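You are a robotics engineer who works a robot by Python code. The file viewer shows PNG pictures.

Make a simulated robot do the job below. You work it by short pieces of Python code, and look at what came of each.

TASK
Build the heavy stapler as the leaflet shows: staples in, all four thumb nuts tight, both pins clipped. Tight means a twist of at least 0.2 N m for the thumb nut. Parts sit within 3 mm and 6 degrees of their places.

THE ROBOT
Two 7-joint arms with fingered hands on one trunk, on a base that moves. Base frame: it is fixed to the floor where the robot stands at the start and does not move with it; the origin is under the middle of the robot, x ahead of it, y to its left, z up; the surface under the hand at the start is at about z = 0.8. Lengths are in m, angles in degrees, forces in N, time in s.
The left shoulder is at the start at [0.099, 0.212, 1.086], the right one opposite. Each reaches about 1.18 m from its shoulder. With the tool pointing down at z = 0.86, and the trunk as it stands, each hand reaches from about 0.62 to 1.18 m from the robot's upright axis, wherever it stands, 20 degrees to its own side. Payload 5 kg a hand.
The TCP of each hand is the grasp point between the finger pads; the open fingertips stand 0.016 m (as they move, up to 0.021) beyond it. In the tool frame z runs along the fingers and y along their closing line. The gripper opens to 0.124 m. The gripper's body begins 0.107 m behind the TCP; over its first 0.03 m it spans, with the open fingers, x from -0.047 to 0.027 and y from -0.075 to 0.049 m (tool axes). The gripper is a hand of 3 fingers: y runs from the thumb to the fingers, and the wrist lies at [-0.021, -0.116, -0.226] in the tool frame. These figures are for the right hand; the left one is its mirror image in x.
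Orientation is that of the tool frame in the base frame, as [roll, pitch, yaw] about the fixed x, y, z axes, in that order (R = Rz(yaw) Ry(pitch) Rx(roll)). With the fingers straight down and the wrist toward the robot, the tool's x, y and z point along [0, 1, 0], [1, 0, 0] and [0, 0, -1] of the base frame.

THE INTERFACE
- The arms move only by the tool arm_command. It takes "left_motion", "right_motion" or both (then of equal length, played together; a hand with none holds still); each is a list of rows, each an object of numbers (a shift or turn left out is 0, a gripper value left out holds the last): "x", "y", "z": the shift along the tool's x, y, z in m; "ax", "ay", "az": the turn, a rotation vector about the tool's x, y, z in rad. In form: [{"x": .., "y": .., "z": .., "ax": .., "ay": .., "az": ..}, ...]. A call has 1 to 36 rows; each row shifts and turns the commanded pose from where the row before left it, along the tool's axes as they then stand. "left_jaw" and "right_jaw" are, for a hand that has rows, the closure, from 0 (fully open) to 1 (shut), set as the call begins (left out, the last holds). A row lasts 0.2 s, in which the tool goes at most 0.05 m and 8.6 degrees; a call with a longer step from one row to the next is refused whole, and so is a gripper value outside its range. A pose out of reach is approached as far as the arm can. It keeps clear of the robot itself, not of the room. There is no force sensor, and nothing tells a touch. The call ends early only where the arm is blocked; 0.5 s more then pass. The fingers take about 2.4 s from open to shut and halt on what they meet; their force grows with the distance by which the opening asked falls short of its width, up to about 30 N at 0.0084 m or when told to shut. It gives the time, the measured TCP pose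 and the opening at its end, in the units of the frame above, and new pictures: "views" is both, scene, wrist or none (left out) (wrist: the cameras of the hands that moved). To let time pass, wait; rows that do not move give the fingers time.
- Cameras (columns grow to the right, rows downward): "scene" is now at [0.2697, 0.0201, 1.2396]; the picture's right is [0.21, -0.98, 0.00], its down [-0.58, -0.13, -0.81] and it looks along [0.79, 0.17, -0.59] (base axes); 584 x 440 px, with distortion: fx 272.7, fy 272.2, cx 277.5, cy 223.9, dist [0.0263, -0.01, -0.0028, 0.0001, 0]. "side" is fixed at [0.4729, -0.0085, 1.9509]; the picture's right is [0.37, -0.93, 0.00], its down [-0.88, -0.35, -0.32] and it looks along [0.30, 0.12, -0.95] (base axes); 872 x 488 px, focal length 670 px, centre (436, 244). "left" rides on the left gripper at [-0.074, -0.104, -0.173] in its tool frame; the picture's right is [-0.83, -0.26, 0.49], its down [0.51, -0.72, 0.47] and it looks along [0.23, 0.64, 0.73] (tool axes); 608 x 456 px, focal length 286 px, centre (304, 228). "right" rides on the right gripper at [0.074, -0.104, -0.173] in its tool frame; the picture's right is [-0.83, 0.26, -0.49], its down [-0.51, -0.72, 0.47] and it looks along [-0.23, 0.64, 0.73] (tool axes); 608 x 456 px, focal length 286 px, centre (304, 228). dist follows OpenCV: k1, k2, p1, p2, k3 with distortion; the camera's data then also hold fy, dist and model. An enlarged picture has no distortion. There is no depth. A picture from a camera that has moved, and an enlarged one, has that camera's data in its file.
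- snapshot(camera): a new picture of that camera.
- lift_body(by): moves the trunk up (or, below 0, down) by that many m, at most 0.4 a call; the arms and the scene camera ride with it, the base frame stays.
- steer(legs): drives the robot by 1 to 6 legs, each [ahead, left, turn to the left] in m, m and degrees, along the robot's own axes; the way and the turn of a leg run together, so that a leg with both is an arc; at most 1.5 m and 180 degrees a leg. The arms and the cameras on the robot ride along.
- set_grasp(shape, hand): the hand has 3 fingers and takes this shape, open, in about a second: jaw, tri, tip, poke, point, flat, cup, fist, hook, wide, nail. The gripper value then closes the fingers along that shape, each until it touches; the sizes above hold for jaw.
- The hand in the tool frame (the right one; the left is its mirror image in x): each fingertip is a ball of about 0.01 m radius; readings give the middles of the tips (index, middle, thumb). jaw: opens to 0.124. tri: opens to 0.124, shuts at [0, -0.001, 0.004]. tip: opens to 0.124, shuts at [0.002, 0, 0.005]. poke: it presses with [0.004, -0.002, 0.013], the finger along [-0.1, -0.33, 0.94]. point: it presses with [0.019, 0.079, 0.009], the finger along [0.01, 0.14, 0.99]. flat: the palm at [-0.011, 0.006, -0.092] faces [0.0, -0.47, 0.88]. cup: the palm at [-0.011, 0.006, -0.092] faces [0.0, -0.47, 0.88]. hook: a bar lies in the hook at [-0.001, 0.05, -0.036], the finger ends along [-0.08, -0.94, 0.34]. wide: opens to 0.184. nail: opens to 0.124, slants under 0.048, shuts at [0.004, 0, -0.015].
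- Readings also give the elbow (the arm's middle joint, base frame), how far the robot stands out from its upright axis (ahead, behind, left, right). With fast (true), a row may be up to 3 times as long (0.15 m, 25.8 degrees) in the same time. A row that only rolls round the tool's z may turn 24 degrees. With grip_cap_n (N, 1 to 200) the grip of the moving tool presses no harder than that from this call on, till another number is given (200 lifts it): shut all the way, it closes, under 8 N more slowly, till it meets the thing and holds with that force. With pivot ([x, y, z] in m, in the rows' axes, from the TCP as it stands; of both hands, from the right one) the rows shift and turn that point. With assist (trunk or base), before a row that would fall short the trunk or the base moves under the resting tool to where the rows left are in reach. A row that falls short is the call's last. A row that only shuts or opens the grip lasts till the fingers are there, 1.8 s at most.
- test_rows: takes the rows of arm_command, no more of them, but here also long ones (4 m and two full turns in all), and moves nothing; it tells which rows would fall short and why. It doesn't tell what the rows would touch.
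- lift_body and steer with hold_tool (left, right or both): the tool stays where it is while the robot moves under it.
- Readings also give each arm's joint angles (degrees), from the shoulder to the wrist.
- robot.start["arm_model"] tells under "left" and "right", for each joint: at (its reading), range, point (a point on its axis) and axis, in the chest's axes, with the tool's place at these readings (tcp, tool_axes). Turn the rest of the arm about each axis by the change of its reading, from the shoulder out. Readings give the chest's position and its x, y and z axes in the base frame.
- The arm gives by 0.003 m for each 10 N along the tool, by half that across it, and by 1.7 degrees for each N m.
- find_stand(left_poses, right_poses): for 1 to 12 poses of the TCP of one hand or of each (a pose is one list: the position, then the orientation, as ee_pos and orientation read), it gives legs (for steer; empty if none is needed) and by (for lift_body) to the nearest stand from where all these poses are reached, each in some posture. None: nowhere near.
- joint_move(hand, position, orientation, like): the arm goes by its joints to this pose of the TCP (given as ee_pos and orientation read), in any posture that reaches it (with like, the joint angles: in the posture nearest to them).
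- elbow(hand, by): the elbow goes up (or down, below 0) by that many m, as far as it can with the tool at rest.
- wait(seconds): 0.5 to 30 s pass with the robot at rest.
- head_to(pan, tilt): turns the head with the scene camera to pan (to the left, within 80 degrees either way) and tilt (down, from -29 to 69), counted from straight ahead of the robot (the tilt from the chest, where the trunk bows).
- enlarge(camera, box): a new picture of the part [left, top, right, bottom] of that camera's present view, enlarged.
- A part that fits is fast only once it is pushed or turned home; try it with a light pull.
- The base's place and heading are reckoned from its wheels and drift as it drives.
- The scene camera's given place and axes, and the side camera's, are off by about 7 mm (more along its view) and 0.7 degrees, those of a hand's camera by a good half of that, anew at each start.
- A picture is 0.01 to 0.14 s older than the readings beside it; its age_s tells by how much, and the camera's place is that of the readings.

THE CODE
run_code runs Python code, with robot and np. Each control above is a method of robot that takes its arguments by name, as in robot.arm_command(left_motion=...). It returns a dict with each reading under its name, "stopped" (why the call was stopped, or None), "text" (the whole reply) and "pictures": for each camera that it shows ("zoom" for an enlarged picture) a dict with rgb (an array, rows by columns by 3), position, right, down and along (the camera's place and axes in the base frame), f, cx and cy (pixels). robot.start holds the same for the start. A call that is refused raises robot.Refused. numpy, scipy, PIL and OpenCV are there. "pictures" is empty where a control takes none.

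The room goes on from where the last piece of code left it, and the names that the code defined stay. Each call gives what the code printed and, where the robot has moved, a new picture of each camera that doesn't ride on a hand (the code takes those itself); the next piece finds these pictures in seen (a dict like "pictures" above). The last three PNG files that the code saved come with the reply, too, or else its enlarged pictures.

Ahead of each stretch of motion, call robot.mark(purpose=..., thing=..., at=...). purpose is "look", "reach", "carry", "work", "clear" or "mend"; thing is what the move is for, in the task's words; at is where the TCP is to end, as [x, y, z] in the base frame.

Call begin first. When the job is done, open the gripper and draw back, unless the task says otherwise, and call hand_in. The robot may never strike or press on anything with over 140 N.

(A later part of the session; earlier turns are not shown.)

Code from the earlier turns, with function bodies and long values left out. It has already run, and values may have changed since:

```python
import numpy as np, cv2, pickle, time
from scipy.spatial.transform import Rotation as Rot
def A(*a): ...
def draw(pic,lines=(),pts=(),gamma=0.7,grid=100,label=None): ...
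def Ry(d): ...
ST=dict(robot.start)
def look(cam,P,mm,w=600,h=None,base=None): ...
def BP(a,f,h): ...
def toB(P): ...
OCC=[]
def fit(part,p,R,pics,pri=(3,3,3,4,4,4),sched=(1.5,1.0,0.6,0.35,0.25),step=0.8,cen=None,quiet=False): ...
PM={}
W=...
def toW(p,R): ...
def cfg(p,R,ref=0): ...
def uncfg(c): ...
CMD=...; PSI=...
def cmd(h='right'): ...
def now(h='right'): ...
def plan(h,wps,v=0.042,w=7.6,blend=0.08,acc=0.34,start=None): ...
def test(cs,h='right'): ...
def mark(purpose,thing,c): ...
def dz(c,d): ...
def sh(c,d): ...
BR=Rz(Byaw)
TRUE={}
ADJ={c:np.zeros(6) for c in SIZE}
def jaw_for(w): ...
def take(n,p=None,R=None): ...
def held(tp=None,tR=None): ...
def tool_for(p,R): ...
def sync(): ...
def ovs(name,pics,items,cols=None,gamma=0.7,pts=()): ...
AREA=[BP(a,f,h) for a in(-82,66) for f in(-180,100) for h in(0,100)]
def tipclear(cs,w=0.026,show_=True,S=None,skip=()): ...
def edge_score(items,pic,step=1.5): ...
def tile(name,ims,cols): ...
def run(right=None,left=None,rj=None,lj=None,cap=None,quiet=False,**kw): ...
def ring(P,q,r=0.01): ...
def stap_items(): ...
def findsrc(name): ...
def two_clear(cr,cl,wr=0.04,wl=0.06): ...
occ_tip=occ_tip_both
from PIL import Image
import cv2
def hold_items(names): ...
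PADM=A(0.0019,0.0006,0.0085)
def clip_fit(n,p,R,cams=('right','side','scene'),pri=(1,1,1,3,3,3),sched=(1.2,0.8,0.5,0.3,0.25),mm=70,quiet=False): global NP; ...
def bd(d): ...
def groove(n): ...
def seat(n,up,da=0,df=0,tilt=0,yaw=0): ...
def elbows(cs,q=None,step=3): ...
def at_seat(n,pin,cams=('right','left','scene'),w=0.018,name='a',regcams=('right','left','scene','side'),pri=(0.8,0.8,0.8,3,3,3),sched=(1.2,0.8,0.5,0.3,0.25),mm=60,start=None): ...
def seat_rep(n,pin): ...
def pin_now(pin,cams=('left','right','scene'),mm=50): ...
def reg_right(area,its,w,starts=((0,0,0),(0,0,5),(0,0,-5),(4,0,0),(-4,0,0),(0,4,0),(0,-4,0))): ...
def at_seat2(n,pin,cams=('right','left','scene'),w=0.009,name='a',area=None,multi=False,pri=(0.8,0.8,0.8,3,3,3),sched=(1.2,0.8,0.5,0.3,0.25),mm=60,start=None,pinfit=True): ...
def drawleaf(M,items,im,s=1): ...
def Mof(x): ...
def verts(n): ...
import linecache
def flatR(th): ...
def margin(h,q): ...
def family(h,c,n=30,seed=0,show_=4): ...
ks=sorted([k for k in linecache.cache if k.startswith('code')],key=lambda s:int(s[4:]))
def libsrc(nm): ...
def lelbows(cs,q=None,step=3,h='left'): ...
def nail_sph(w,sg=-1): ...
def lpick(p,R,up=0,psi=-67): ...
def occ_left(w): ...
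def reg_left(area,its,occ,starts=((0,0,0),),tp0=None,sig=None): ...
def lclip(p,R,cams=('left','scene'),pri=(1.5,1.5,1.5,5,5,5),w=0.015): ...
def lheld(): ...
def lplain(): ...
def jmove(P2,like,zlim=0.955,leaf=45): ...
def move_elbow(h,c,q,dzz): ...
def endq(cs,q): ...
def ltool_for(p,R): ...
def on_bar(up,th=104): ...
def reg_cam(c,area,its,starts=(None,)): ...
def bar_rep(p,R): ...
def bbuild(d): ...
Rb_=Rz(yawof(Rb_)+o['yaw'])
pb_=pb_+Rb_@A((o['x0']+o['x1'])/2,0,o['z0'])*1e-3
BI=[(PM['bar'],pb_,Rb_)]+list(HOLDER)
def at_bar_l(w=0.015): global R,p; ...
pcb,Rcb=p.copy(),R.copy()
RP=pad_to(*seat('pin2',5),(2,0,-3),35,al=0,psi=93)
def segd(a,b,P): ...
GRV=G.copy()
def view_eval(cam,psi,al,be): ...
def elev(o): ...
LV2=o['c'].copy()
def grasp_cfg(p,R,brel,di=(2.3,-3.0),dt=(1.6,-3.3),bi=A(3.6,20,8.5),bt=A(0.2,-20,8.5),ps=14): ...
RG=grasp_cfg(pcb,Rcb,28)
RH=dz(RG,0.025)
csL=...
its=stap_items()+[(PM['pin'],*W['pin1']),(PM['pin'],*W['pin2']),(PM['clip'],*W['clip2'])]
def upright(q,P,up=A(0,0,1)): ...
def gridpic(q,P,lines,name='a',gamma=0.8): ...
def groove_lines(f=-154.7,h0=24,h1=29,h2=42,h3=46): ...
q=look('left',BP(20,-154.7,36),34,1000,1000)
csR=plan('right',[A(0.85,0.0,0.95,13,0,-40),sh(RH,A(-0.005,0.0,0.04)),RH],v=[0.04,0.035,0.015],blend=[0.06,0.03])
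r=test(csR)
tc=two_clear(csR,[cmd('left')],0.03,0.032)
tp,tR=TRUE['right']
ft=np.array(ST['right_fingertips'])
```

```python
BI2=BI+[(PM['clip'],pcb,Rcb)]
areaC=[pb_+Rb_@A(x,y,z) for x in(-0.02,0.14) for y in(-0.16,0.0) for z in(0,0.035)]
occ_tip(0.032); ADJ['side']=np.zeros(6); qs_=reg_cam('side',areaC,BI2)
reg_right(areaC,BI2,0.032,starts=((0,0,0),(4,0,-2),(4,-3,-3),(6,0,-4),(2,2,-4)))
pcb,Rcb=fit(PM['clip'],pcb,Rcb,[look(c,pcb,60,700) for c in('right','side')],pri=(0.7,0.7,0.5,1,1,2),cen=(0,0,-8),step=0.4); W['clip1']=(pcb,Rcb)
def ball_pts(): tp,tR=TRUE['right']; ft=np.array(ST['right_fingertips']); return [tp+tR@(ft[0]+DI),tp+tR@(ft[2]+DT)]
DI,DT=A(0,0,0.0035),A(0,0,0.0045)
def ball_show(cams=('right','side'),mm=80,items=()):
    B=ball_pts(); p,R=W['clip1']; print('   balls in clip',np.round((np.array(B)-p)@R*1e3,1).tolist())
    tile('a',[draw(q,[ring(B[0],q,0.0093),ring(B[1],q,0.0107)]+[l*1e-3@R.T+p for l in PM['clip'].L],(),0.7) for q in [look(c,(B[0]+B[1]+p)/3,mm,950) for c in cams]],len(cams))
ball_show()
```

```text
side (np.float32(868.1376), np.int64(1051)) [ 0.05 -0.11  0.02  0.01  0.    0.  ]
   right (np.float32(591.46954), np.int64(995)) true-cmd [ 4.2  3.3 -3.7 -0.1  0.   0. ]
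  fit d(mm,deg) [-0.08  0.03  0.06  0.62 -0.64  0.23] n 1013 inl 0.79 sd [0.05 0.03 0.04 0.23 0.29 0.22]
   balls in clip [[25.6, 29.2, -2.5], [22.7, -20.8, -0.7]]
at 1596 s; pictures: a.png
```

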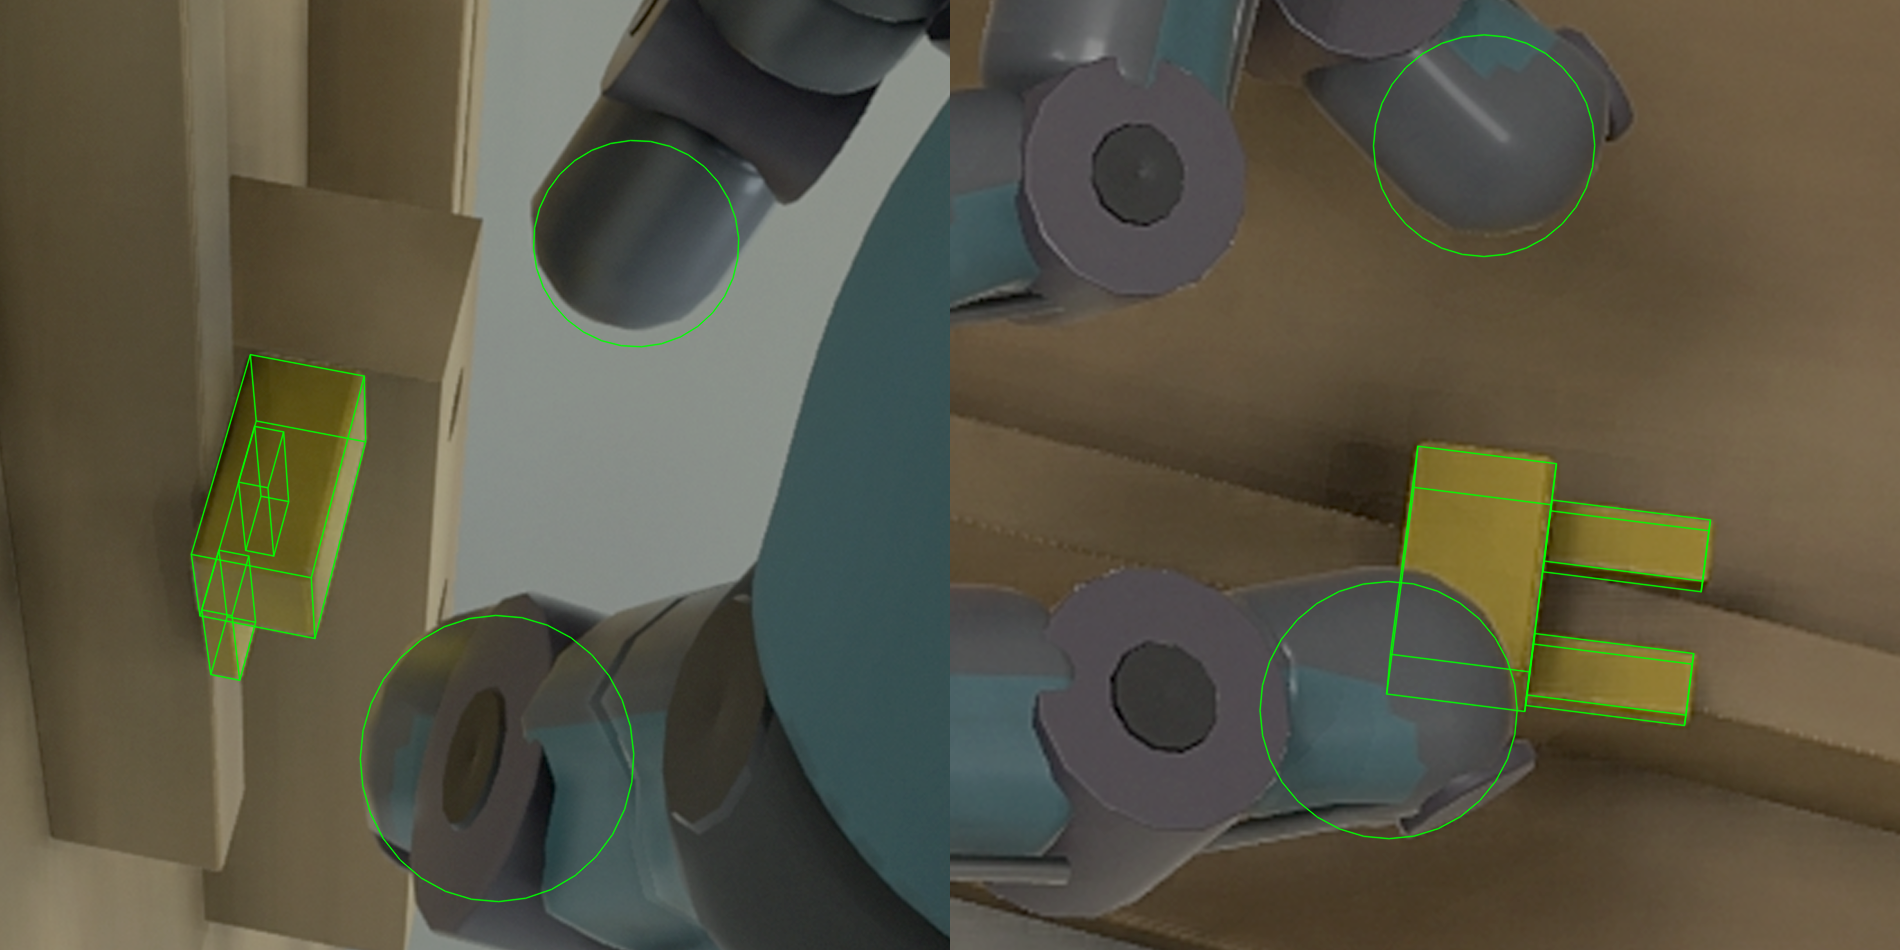

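```python
DI,DT=A(0.3,1.6,3.9)*1e-3,A(0,1.2,4.5)*1e-3
sync(); PSI['right']=12
RG=grasp_cfg(pcb,Rcb,28,di=(2.3,-3.2),dt=(1.6,-3.5),bi=A(2.0,19.9,9.2),bt=A(-0.2,-17.5,7.8)); print(np.round(RG,4),np.round(cmd(),4))
cs=plan('right',[dz(RG,0.015),dz(RG,0.0006)],v=[0.006,0.005],w=2,blend=0.003); print({k:v for k,v in tipclear(cs,0.03,show_=False).items() if v[0]<40})
run(right=cs)
reg_right(areaC,BI2,0.032,starts=((0,0,0),(2,0,-1),(-2,0,1),(0,2,0),(0,-2,0))); ball_show(mm=70)
```

```text
[  0.8892   0.1107   0.8295  14.6964   5.5903 -62.0554] [  0.895    0.1141   0.8517  11.7834   5.1956 -62.3943]
{'pinholder': (35.2, 'ix tip', 4), 'bar': (9.8, 'ix tip', 4), 'table': (18.7, 'th tip', 4), 'board1': (13.5, 'th tip', 4)}
right at [0.8886 0.1047 0.8336] [ 14.8   5.5 -62.5] err mm/deg [-0.6 -6.   3.5  0.1 -0.1 -0.4] w 0.0320 q [ 125   18 -113   95   24 -100   50] elb [ 0.59 -0.13  1.12] t 1596.8
   right (np.float32(382.65762), np.int64(615)) true-cmd [-0.4 -2.3  0.9  0.2  0.4 -0.6]
   balls in clip [[5.1, 23.7, -5.4], [1.9, -26.7, -6.1]]
at 1597 s; pictures: scene, side, a.png
```

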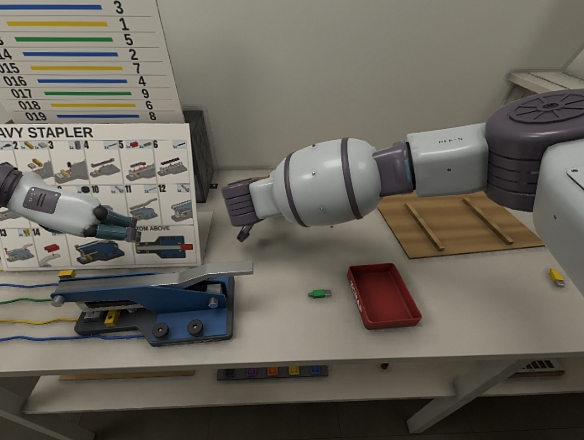

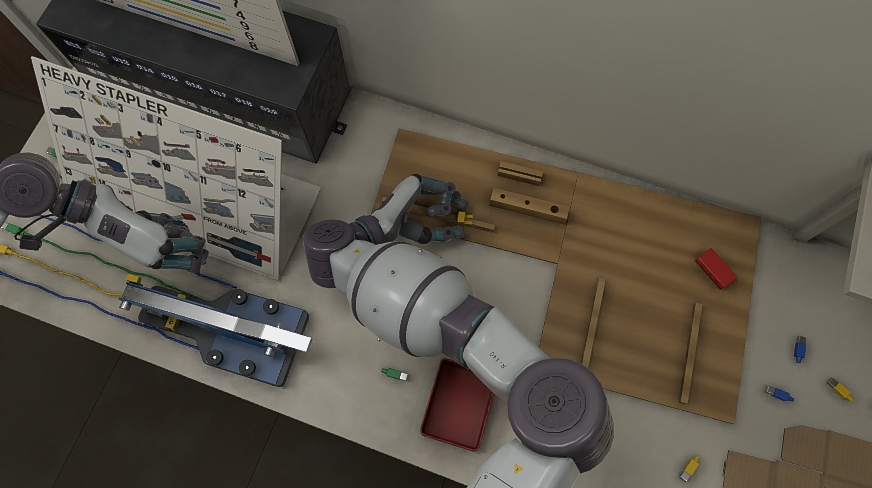

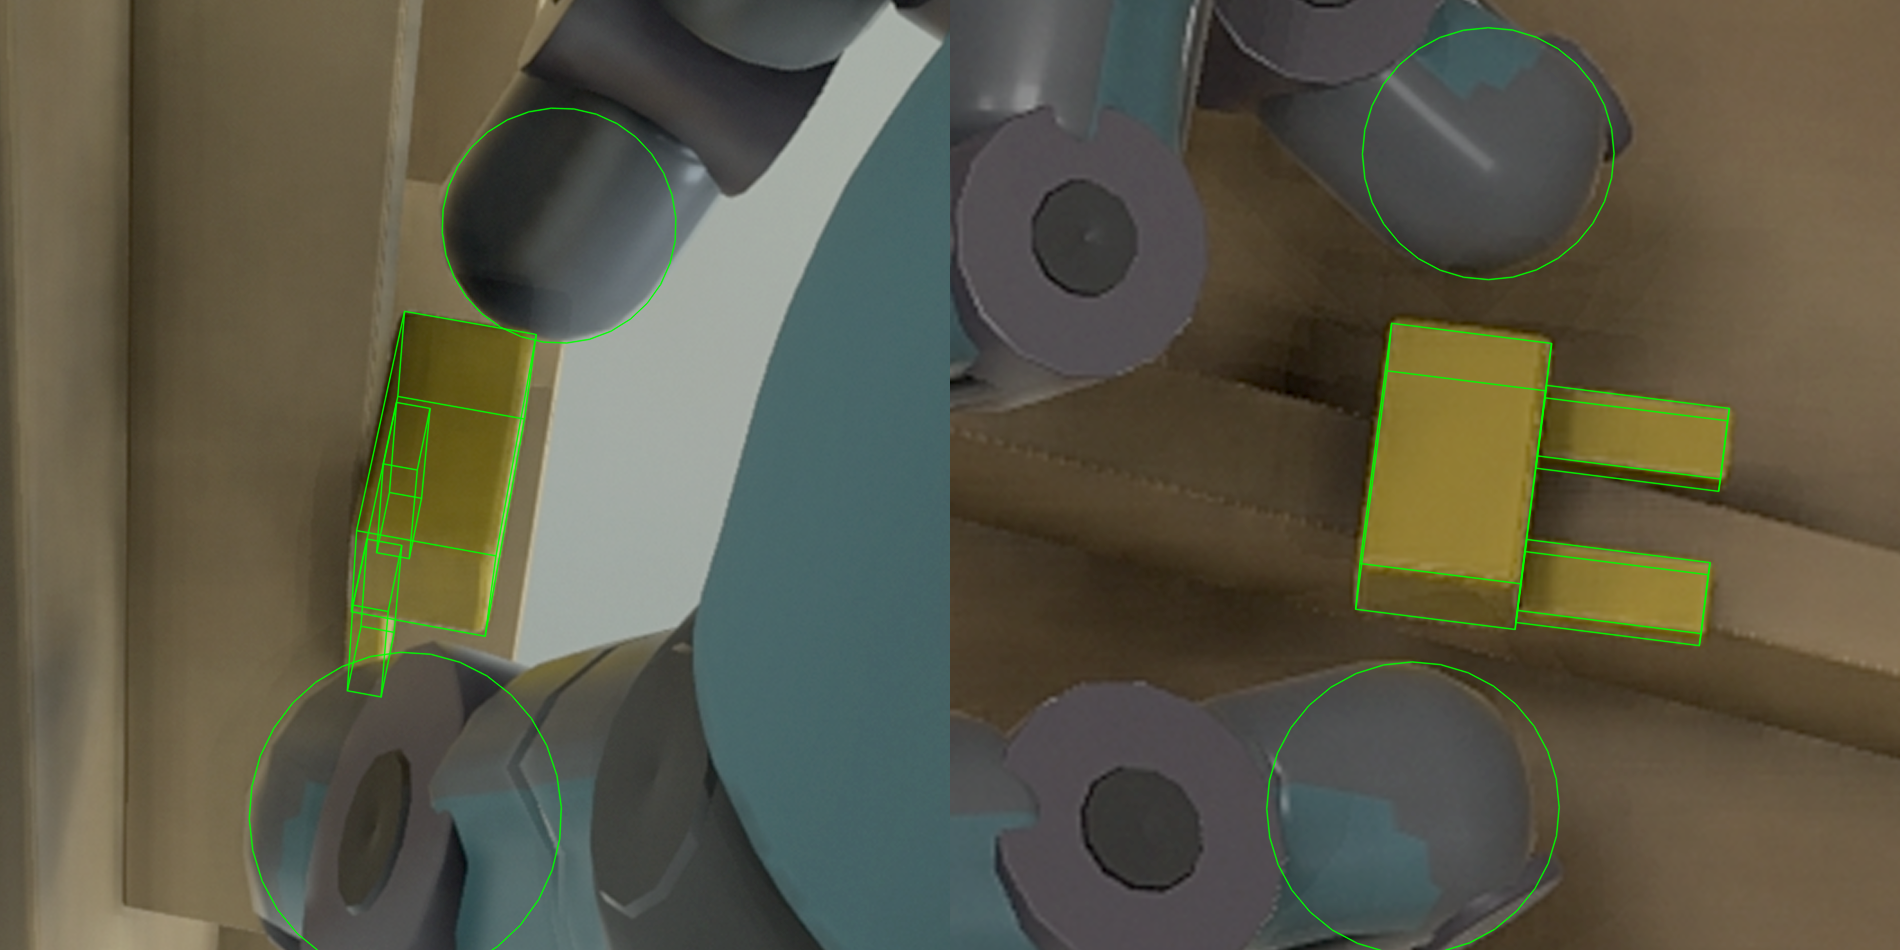

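```python
c1=sh(cmd(),Rcb@A(-1.7,0.2,0.6)*1e-3); run(right=[c1,c1,c1],rj=jaw_for(0.024)); print(ST['right_fingertips'])
reg_right(areaC,BI2,0.025,starts=((0,0,0),(0,-2,1),(2,0,-1),(-2,0,1),(0,2,0))); ball_show(mm=60)
```

```text
right at [0.8888 0.1064 0.8315] [ 14.8   5.5 -62.5] err mm/deg [-0.6 -4.9  3.1  0.1 -0.1 -0.4] w 0.0237 q [ 124   18 -113   95   24 -100   50] elb [ 0.59 -0.13  1.12] t 1597.8
[[0.0019, 0.022, 0.005], [-0.0121, -0.0039, -0.0559], [-0.0003, -0.0234, 0.0038]]
   right (np.float32(317.39645), np.int64(565)) true-cmd [ 1.7 -4.2  0.4  0.6  0.3 -0.4]
   balls in clip [[2.0, 23.3, -6.4], [0.3, -22.5, -8.1]]
at 1598 s; pictures: scene, side, a.png
```

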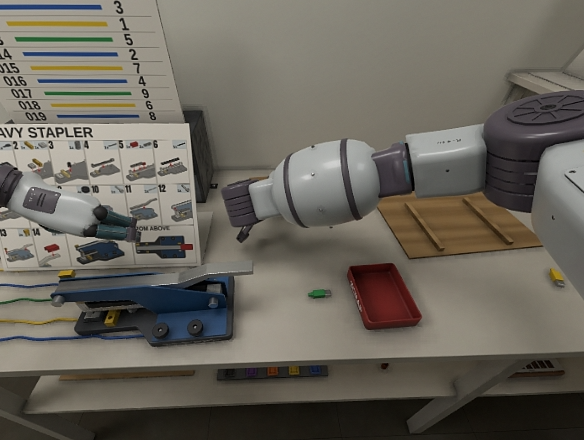

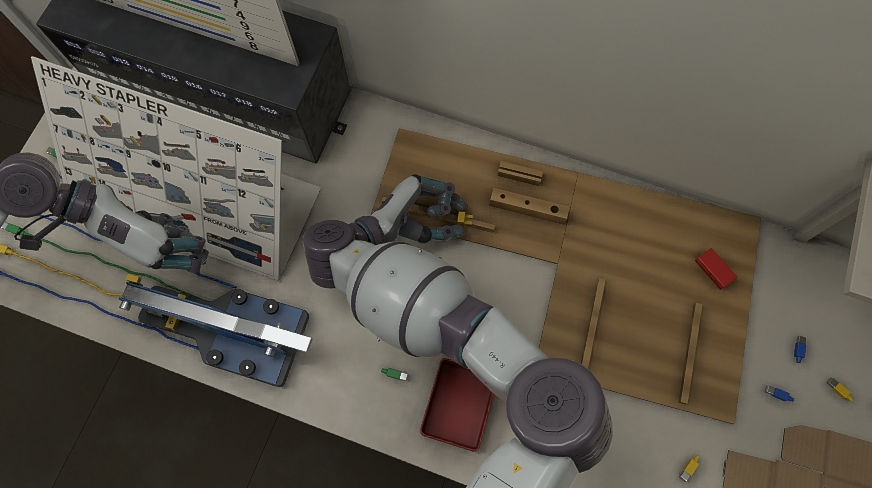

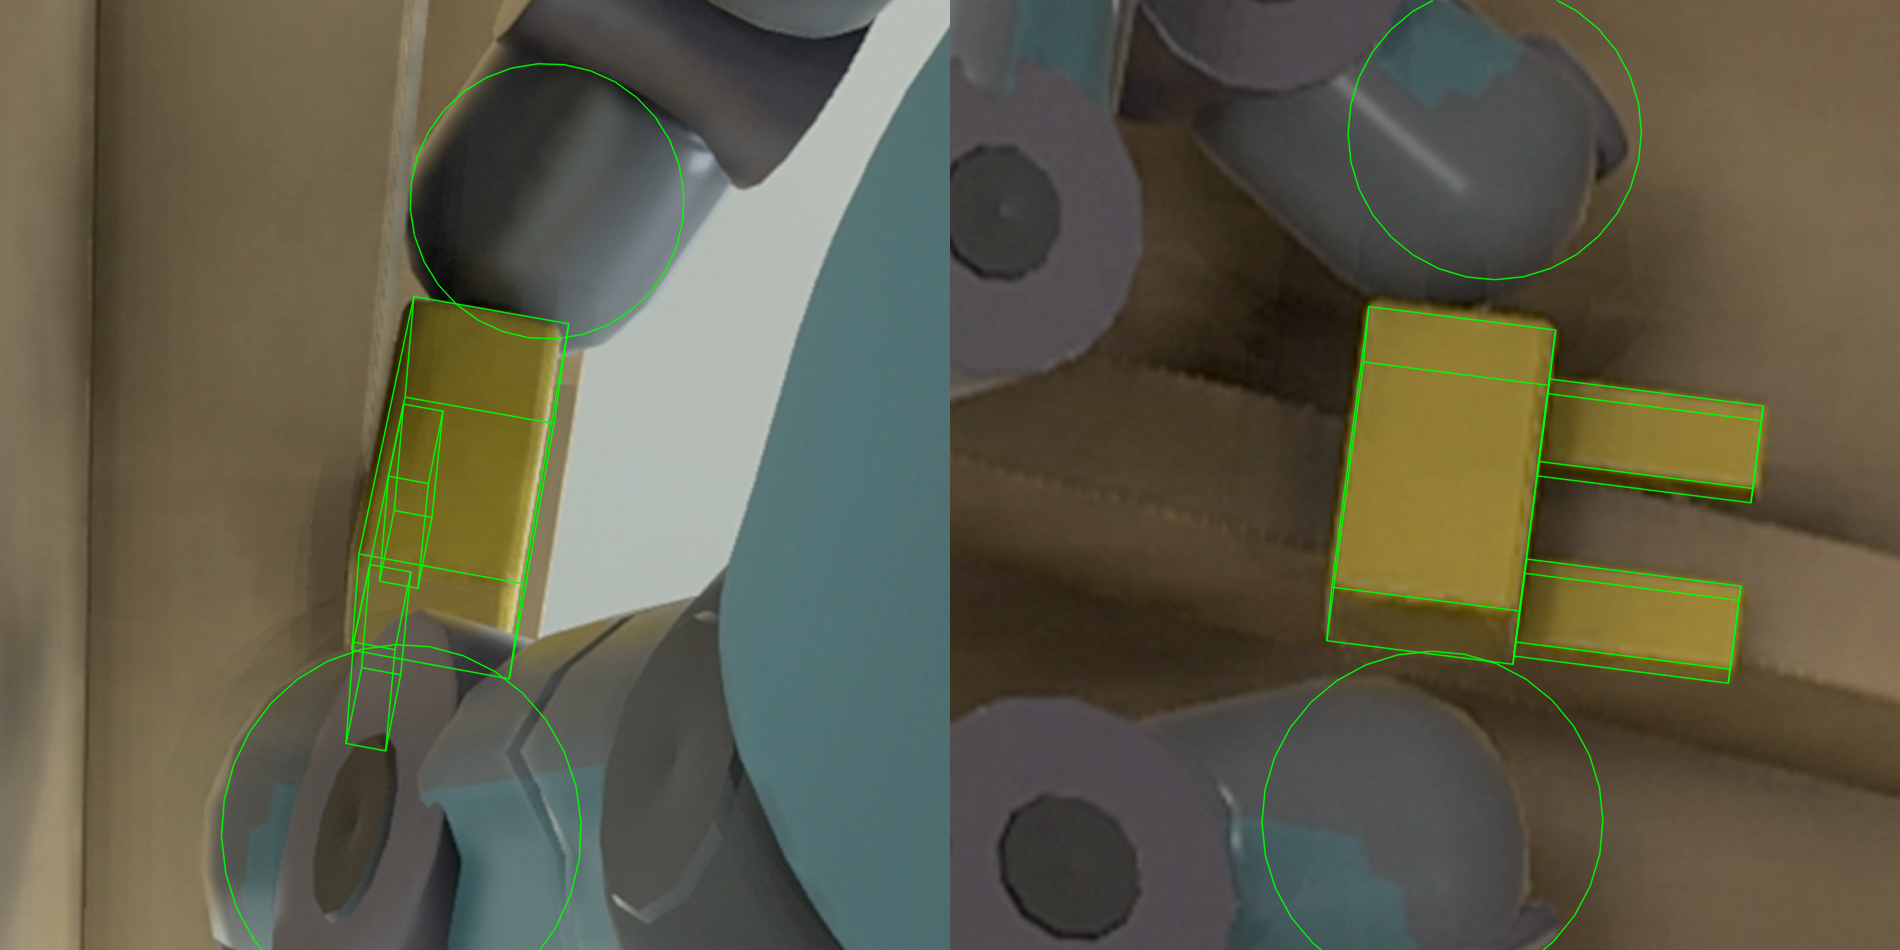

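```python
c0=cmd(); run(right=[c0],rj=1.0,cap=5); print(ST['right_fingertips'])
mark('carry','clip',RP); run(right=[dz(c0,0.003),dz(c0,0.009),dz(c0,0.015),dz(c0,0.018)]); print(ST['right_fingertips'])
reg_right(areaC,BI,0.02,starts=((0,0,0),(0,-2,1),(2,0,-1),(-2,0,1),(0,2,0)))
p,R=clip_fit('clip1',pcb+A(0,0,0.018),Rcb,cams=('right','side'),pri=(2,2,2,5,5,5),sched=(2,1.2,0.8,0.5,0.3,0.25)); ball_show(mm=60)
```

```text
right at [0.8887 0.1064 0.8317] [ 14.8   5.5 -62.5] err mm/deg [-0.7 -4.9  3.3  0.1 -0.1 -0.4] w 0.0179 q [ 124   18 -113   95   24 -100   50] elb [ 0.59 -0.13  1.12] t 1598.9
[[0.0031, 0.0183, 0.0046], [-0.0127, -0.0035, -0.0618], [-0.0002, -0.0175, 0.0032]]
right at [0.8882 0.107  0.8487] [ 14.8   5.5 -62.5] err mm/deg [-1.1 -4.3  2.3  0.1 -0.1 -0.4] w 0.0173 q [ 126   18 -113   96   25 -101   50] elb [ 0.59 -0.13  1.13] t 1600.1
[[0.0031, 0.0183, 0.0046], [-0.0117, -0.0032, -0.0679], [-0.0002, -0.0175, 0.0032]]
   right (np.float32(517.1774), np.int64(908)) true-cmd [-0.8 -1.3 -0.1 -0.   0.3 -0.6]
  fit d(mm,deg) [-0.99 -0.43 -1.28 -1.15  1.16  1.88] n 806 inl 0.84 sd [0.07 0.03 0.05 0.36 0.38 0.22]
   pads in clip [ 1.2 -0.3 -3.2] clip rot in base [-62.2 -74.3 -60.2] [121, 426]
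   balls in clip [[2.1, 19.0, -2.9], [1.4, -17.3, -3.1]]
at 1600 s; pictures: scene, side, a.png
```

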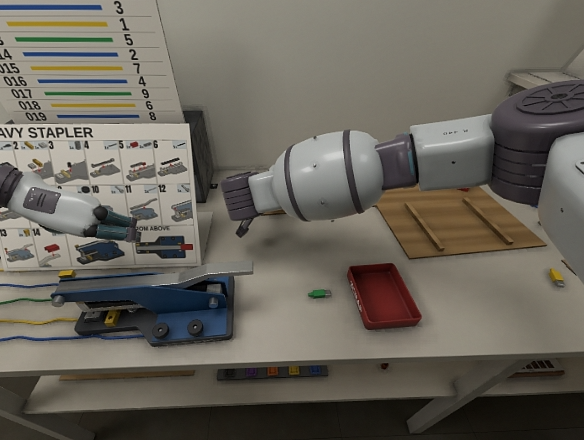

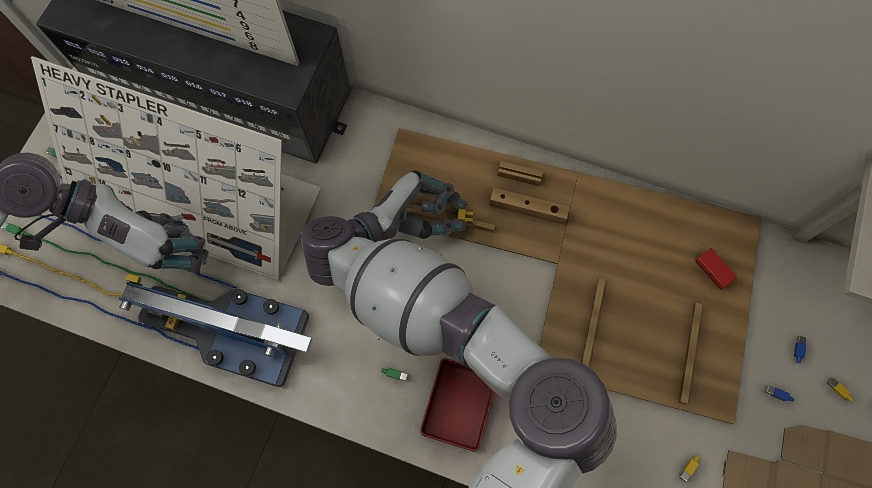

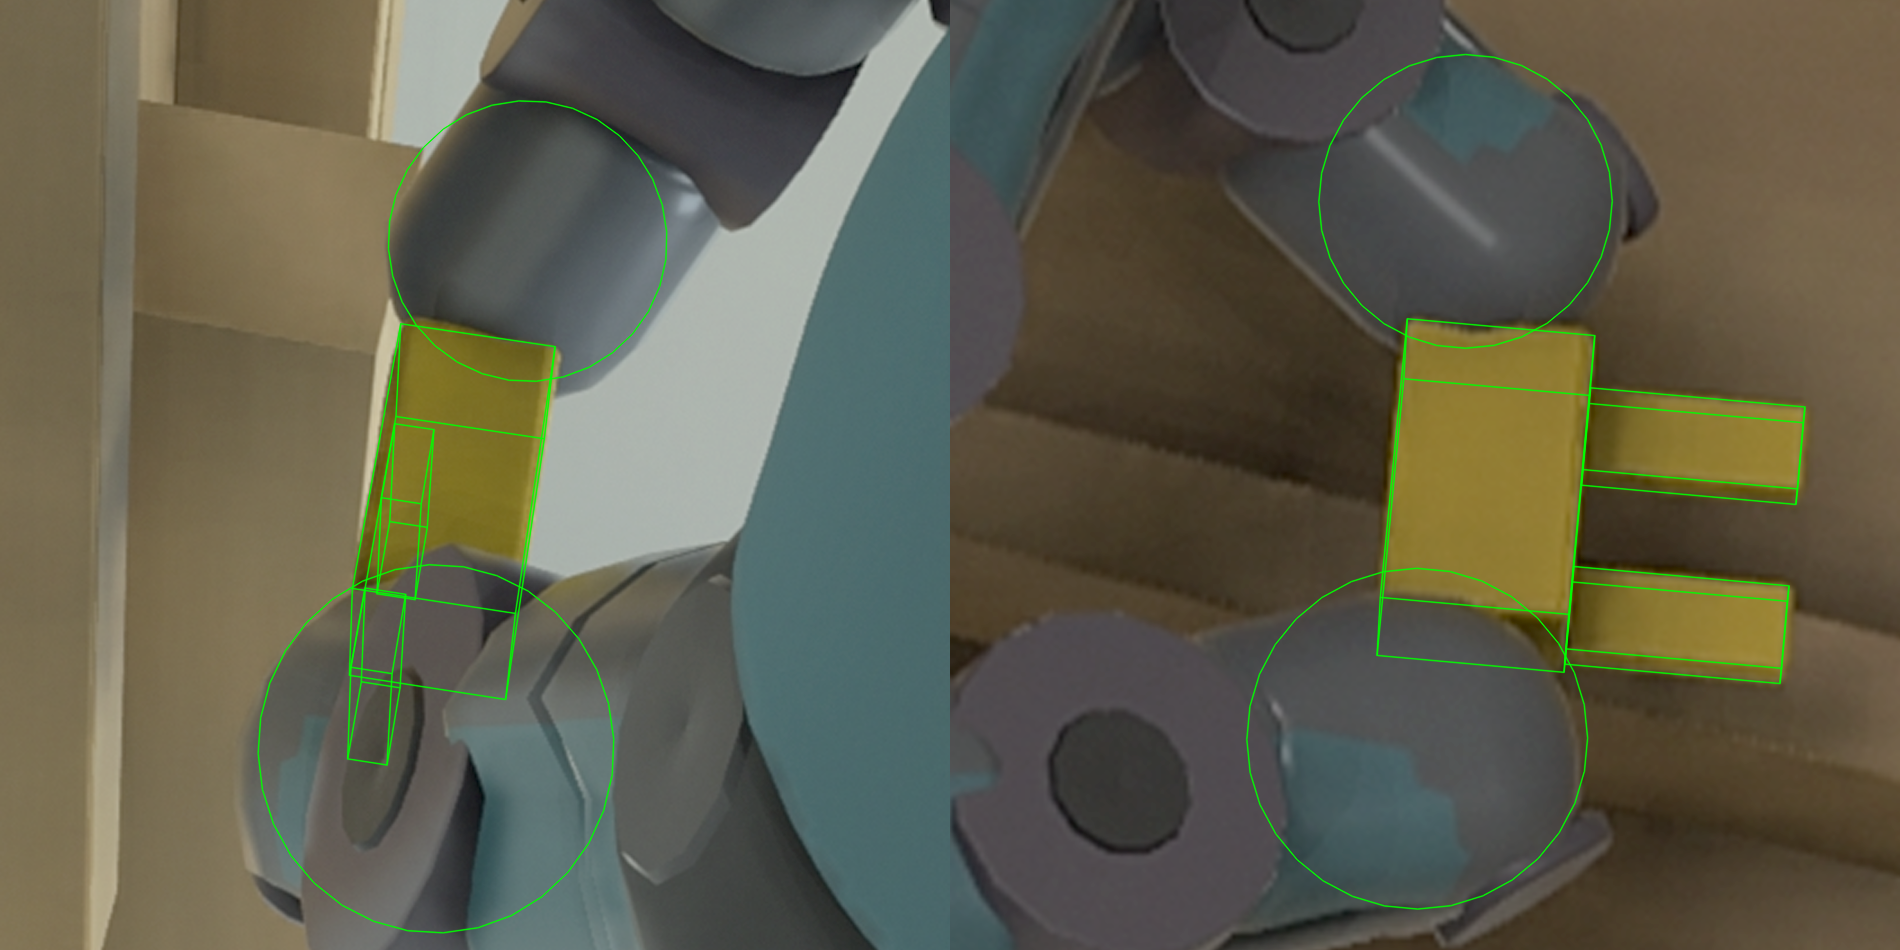

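```python
sync(); PSI['right']=95
def rseat(up,da=0,df=0,tilt=3,yaw=-3): return seat('pin2',up,da=0.75+da,df=df,tilt=tilt,yaw=yaw)
p_,R_=rseat(5); print('top',np.round(toB(p_),1),'front end',np.round(toB(p_+R_@A(0,0.01,0)),1))
hv=tool_for(*rseat(24,da=7)); fin=tool_for(*rseat(5)); print(np.round(hv,4),np.round(fin,4)); PSI['right']=cmd()[3] if abs(cmd()[3]-15)<5 else 15
c0=cfg(*toW(*CMD['right']),15)
cs=plan('right',[sh(c0,A(-0.01,0,0.04)),A(0.78,0.13,0.94,50,4,-20),sh(hv,BR@A(0.035,-0.04,0.04))+A(0,0,0,-10,0,-5),hv],v=[0.025,0.042,0.04,0.016],blend=[0.03,0.08,0.04],start=c0)
elbows(cs,step=4); bb=tipclear(cs,0.018,show_=False); print({k:v for k,v in bb.items() if v[0]<45}); tc=two_clear(cs,[cmd('left')],0.02,0.032); print(tc); r=test(cs)
print('final',{k:v for k,v in tipclear([fin],0.018,show_=False).items() if v[0]<45})
```

```text
top [  24.  -155.    61.7] front end [  24.5 -145.1   61.7]
[ 0.6082  0.3119  0.8946 85.3797 -1.6176 31.14  ] [ 0.6002  0.3113  0.8756 85.3797 -1.6176 31.14  ]
0 [0.89 0.11 0.85] elb [ 0.59 -0.13  1.13] [ 126   18 -113   96   25 -101   50] {'table': 0.124, 'tray': 0.126, 'leaflet': 0.067, 'lever': 0.083}
4 [0.84 0.12 0.9 ] elb [ 0.55 -0.22  1.16] [ 130   30 -106  111   30  -89   48] {'table': 0.22, 'tray': 0.181, 'leaflet': 0.176, 'lever': 0.123}
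8 [0.79 0.13 0.93] elb [ 0.49 -0.32  1.17] [132  44 -98 119  50 -63  34] {'table': 0.275, 'tray': 0.233, 'leaflet': 0.289, 'lever': 0.223}
12 [0.72 0.19 0.94] elb [ 0.49 -0.32  1.17] [131  44 -94 114  88 -51  10] {'table': 0.29, 'tray': 0.248, 'leaflet': 0.294, 'lever': 0.263}
16 [0.65 0.27 0.93] elb [ 0.53 -0.26  1.12] [124  36 -89 104 117 -58  -6] {'table': 0.25, 'tray': 0.215, 'leaflet': 0.217, 'lever': 0.236}
20 [0.61 0.31 0.9 ] elb [ 0.56 -0.22  1.09] [119  30 -88 101 123 -62 -12] {'table': 0.214, 'tray': 0.173, 'leaflet': 0.158, 'lever': 0.182}
21 [0.61 0.31 0.89] elb [ 0.56 -0.22  1.09] [118  29 -88 100 123 -62 -13] {'table': 0.209, 'tray': 0.168, 'leaflet': 0.151, 'lever': 0.175}
{'plates': (15.9, 'ix tip', 21), 'pinholder': (43.0, 'ix tip', 0), 'lever': (25.0, 'ix dip', 21), 'handle': (9.0, 'th tip', 21), 'pin2': (29.4, 'ix tip', 21), 'bar': (23.8, 'ix tip', 0), 'table': (39.8, 'camera', 0), 'board1': (37.2, 'th tip', 0)}
(0.076, 'ix pip', 'ix pip', 21)
22 rows: every row is in reach
right fingertips at the last pose, as now bent (base frame): [[0.6, 0.325, 0.901], [0.649, 0.301, 0.955], [0.601, 0.289, 0.902]]
final {'plates': (2.6, 'ix tip', 0), 'flange': (43.5, 'ix tip', 0), 'nutA': (31.6, 'ix tip', 0), 'lever': (19.1, 'ix dip', 0), 'handle': (6.7, 'th ip', 0), 'pin2': (11.5, 'ix tip', 0), 'pin2h': (31.9, 'th tip', 0)}
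at 1600 s; pictures: scene, side
```

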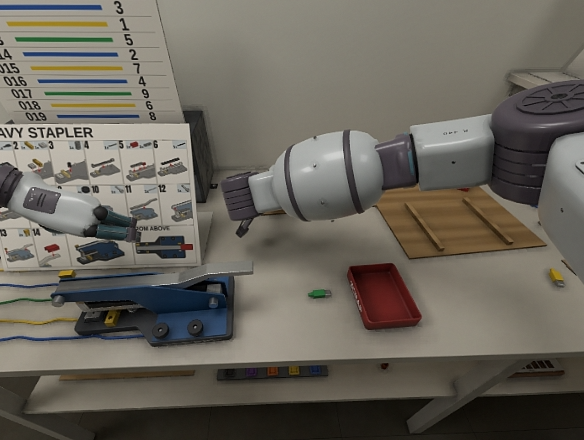

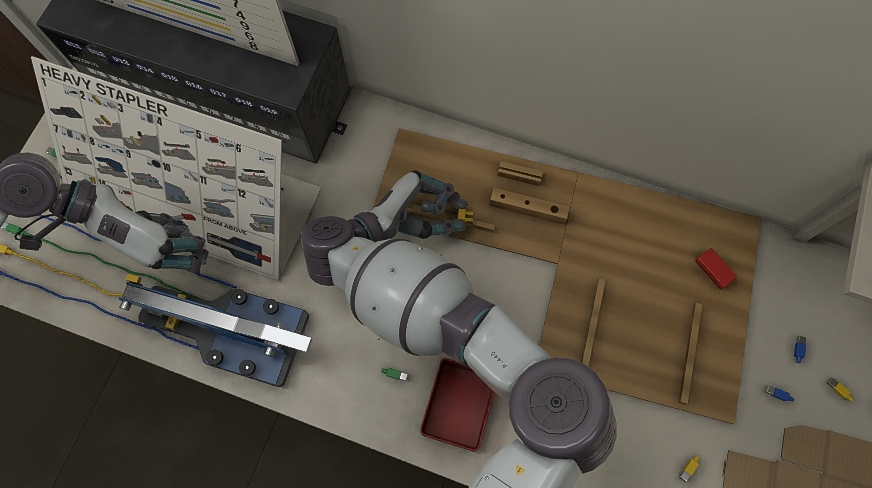

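```python
PSI['right']=95; hv=tool_for(*rseat(22,da=14)); PSI['right']=15
cs=plan('right',[sh(c0,A(-0.01,0,0.04)),A(0.78,0.13,0.94,50,4,-20),sh(hv,BR@A(0.035,-0.04,0.035))+A(0,0,0,-10,0,-5),hv],v=[0.025,0.042,0.04,0.016],blend=[0.03,0.08,0.04],start=c0)
bb=tipclear(cs,0.018,show_=False); print({k:v for k,v in bb.items() if v[0]<45}); r=test(cs); assert 'every row' in r['text'] and bb['handle'][0]>13
mark('carry','clip',fin); run(right=cs)
its=stap_items()+[(PM['pin'],*W['pin1']),(PM['clip'],*W['clip2'])]
def occ_both(w=0.018):
    occ_tip(w); p_,R_=TRUE['left']
    for t,r_,n in nail_sph(0.032):
        if n!='camera': OCC.append((p_+R_@t,r_*1.05))
def reg_all(w=0.018,multi=True):
    TRUE['right']=uncfg(cmd()) if multi else TRUE['right']; ADJ['side']=np.zeros(6)
    reg_left(AREA,its,lambda:occ_both(w),starts=((0,0,0),),tp0=TRUE['left'])
    reg_right(AREA,its,w,starts=((0,0,0),(0,0,5),(0,0,-5),(4,0,0),(-4,0,0),(0,4,0),(0,-4,0),tuple((now()-cmd())[:3]*1e3)) if multi else ((0,0,0),(1.5,0,0),(0,-1.5,1))); occ_both(w)
reg_all()
p,R=clip_fit('clip1',*held(),cams=('right','left','side'),pri=(1.5,1.5,1.5,3,3,3),sched=(1.5,1.0,0.6,0.4,0.25),mm=60); seat_rep('clip1','pin2')
C_=(p+GRV)/2; ovs('a',[look(c,C_,90,640,760) for c in('right','left','side')],[(PM['clip'],p,R),(PM['pin'],*W['pin2'])]+stap_items(),cols=3)
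```

```text
{'plates': (20.8, 'ix tip', 21), 'pinholder': (42.9, 'ix tip', 0), 'lever': (30.6, 'ix dip', 21), 'handle': (16.0, 'th tip', 21), 'pin2': (29.6, 'th tip', 21), 'bar': (23.7, 'ix tip', 0), 'table': (39.7, 'camera', 0), 'board1': (37.1, 'th tip', 0)}
22 rows: every row is in reach
right fingertips at the last pose, as now bent (base frame): [[0.606, 0.326, 0.898], [0.656, 0.302, 0.953], [0.607, 0.29, 0.899]]
right at [0.6145 0.3073 0.8991] [85.6 -1.7 31.2] err mm/deg [-0.6 -5.2  6.6  0.3 -0.1  0.1] w 0.0192 q [117  29 -87 100 122 -64 -13] elb [ 0.55 -0.22  1.08] t 1604.9
   left (np.float32(1344.6473), np.int64(2227)) true-cmd [-4.2  3.6 -2.3  0.3 -0.1  0. ]
   right (np.float32(1023.0923), np.int64(2027)) true-cmd [ 1.4 -4.9  7.4  0.3 -0.2 -0.1]
  fit d(mm,deg) [-1.    1.32 -0.57 -4.07 -1.89  1.54] n 807 inl 0.51 sd [0.04 0.09 0.16 0.48 0.22 0.29]
   pads in clip [ 2.1 -1.8 -2.8] clip rot in base [-4.4  1.3 -1.2] [61, 90, 155]
   leg ends - groove [16.39 -5.54 24.62] | seat point [16.49 -5.22 28.74]
at 1605 s; pictures: scene, side, a.png
```

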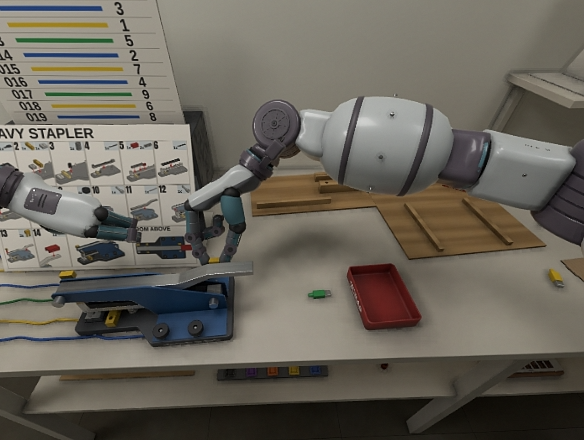

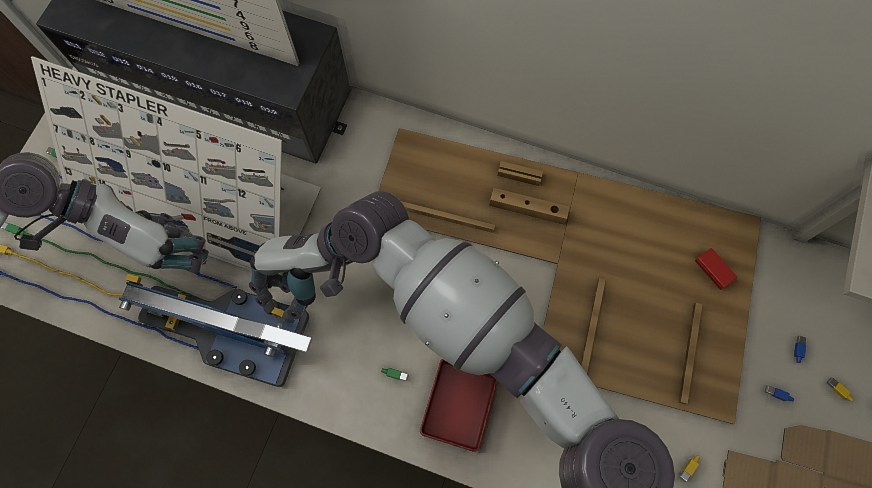

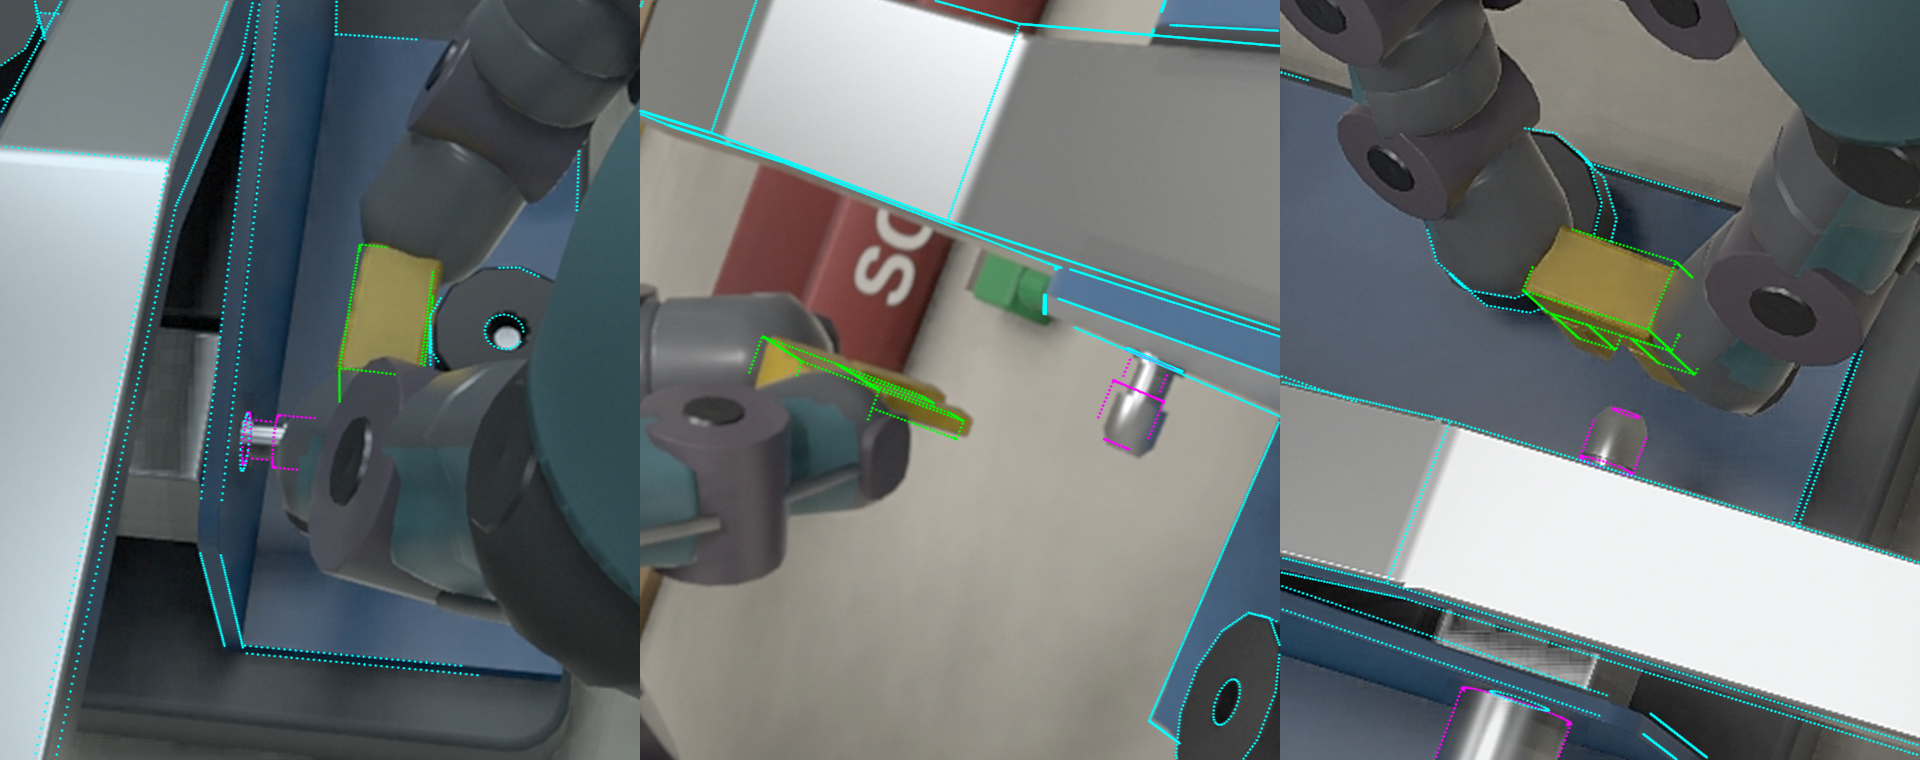

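```python
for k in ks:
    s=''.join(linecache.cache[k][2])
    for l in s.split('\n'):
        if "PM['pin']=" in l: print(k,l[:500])
print([ (len(l),np.round(l.min(0),1),np.round(l.max(0),1)) for l in PM['pin'].L], PM['pin'].S)
reg_cam('scene',AREA,its,starts=(None,(0,0,0)))
def clip_multi(p,R,cams=('right','left','side','scene'),tilts=(0,5,10,-5),w=0.018,pri=(1.5,1.5,1.5,4,6,4)):
    occ_both(w); OCC[:]=[(c,r*(0.8 if r<0.0108 else 0.9)) for c,r in OCC]; OCC.extend([(BP(0,f,100),0.0115) for f in np.arange(-225,-140,6.)])
    Q=[look(c,p+R@A(0,0,-0.012),60,700) for c in cams]; res=[]
    for t in tilts:
        for dzz in (0,-1.5):
            R1=R@Ry(t); c_=p+R@A(0.001,0,-0.003); p1=c_-R1@A(0.001,0,-0.003)+A(0,0,dzz*1e-3)
            p2,R2=fit(PM['clip'],p1,R1,Q,pri=pri,sched=(1.5,1.0,0.6,0.4,0.25),cen=(0,0,-4),step=0.4,quiet=True); sc=[edge_score([(PM['clip'],p2,R2)],q,0.5) for q in Q]; res.append((sum(s[0] for s in sc),p2,R2,[(int(s[0]),int(s[1])) for s in sc]))
    res.sort(key=lambda t:-t[0]); s,p,R,sc=res[0]; W['clip1']=(p,R); take('clip1',p,R); tp,tR=TRUE['right']
    print('   scores',[int(r_[0]) for r_ in res],sc,'pads in clip',np.round((tp+tR@PADM-p)@R*1e3,1),'rot in base',np.round(np.degrees(Rot.from_matrix(BR.T@R).as_rotvec()),1)); return p,R
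p,R=clip_multi(p,R); seat_rep('clip1','pin2')
ovs('a',[look(c,p+R@A(0,0,-0.012),50,480,560) for c in('right','left','side','scene')],[(PM['clip'],p,R)],cols=4)
```

```text
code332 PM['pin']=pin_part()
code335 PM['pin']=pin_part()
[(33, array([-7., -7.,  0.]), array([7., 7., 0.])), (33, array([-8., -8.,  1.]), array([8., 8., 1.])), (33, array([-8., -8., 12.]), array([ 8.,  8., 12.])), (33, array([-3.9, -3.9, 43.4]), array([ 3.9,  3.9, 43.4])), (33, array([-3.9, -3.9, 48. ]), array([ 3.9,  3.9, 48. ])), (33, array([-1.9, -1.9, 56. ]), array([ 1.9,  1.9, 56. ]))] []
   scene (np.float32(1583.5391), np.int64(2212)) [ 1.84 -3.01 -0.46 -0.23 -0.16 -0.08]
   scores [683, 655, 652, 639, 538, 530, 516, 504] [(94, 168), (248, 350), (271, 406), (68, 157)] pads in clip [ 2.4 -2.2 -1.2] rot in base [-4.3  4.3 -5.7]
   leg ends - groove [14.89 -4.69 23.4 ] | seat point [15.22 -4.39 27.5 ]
at 1605 s; pictures: a.png
```

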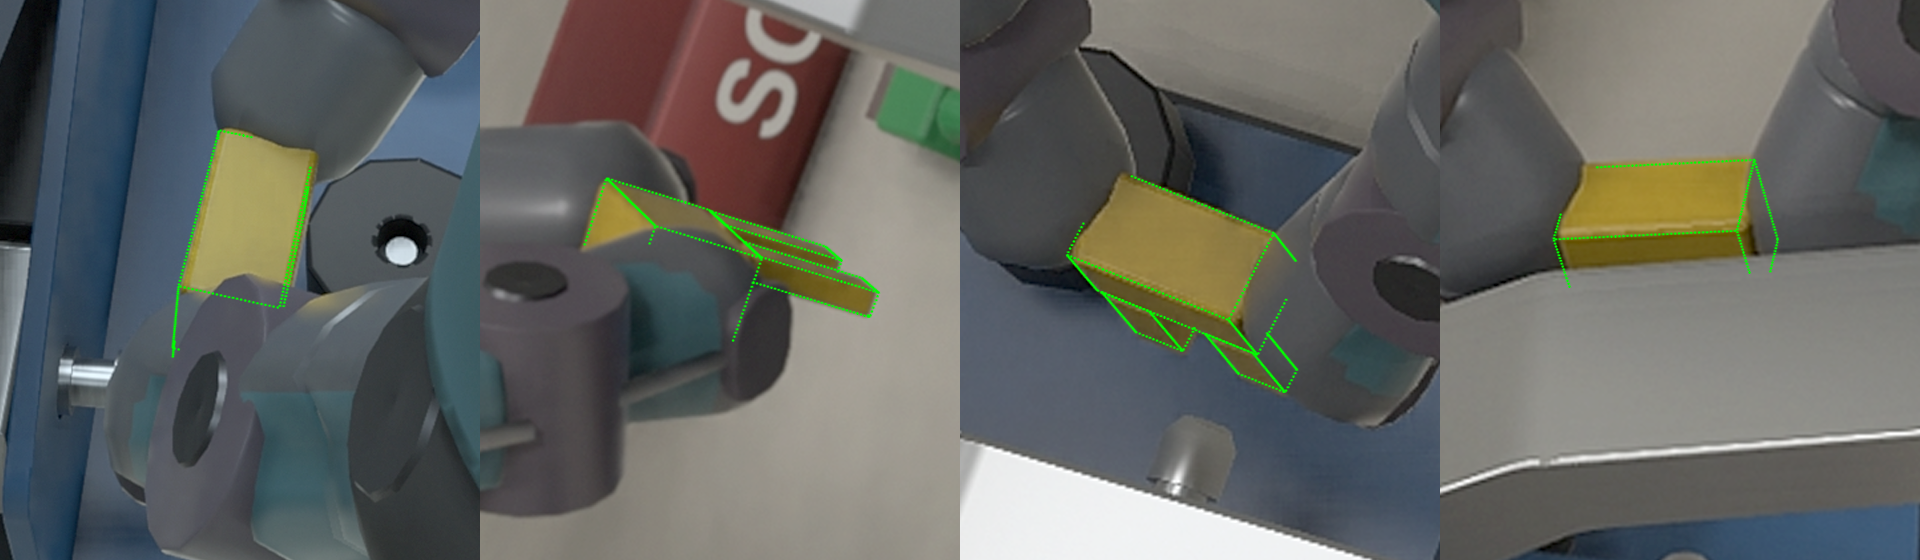

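```python
print(findsrc('pin_part')); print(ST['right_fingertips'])
B=ball_pts(); print('   balls in clip',np.round((np.array(B)-p)@R*1e3,1).tolist())
tile('a',[draw(q,[ring(B[0],q,0.0093),ring(B[1],q,0.0107)],(),0.7) for q in [look(c,p+R@A(0,0,-0.005),66,640,760) for c in ('left','side','scene')]],3)
```

```text
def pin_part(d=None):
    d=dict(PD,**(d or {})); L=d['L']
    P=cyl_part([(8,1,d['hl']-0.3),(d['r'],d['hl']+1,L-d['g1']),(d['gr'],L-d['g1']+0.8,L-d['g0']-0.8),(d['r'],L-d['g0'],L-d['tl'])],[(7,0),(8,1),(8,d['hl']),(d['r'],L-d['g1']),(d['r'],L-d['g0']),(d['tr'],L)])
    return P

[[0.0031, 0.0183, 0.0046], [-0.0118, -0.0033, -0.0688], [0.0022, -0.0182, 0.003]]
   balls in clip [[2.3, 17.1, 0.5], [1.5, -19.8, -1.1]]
at 1605 s; pictures: a.png
```

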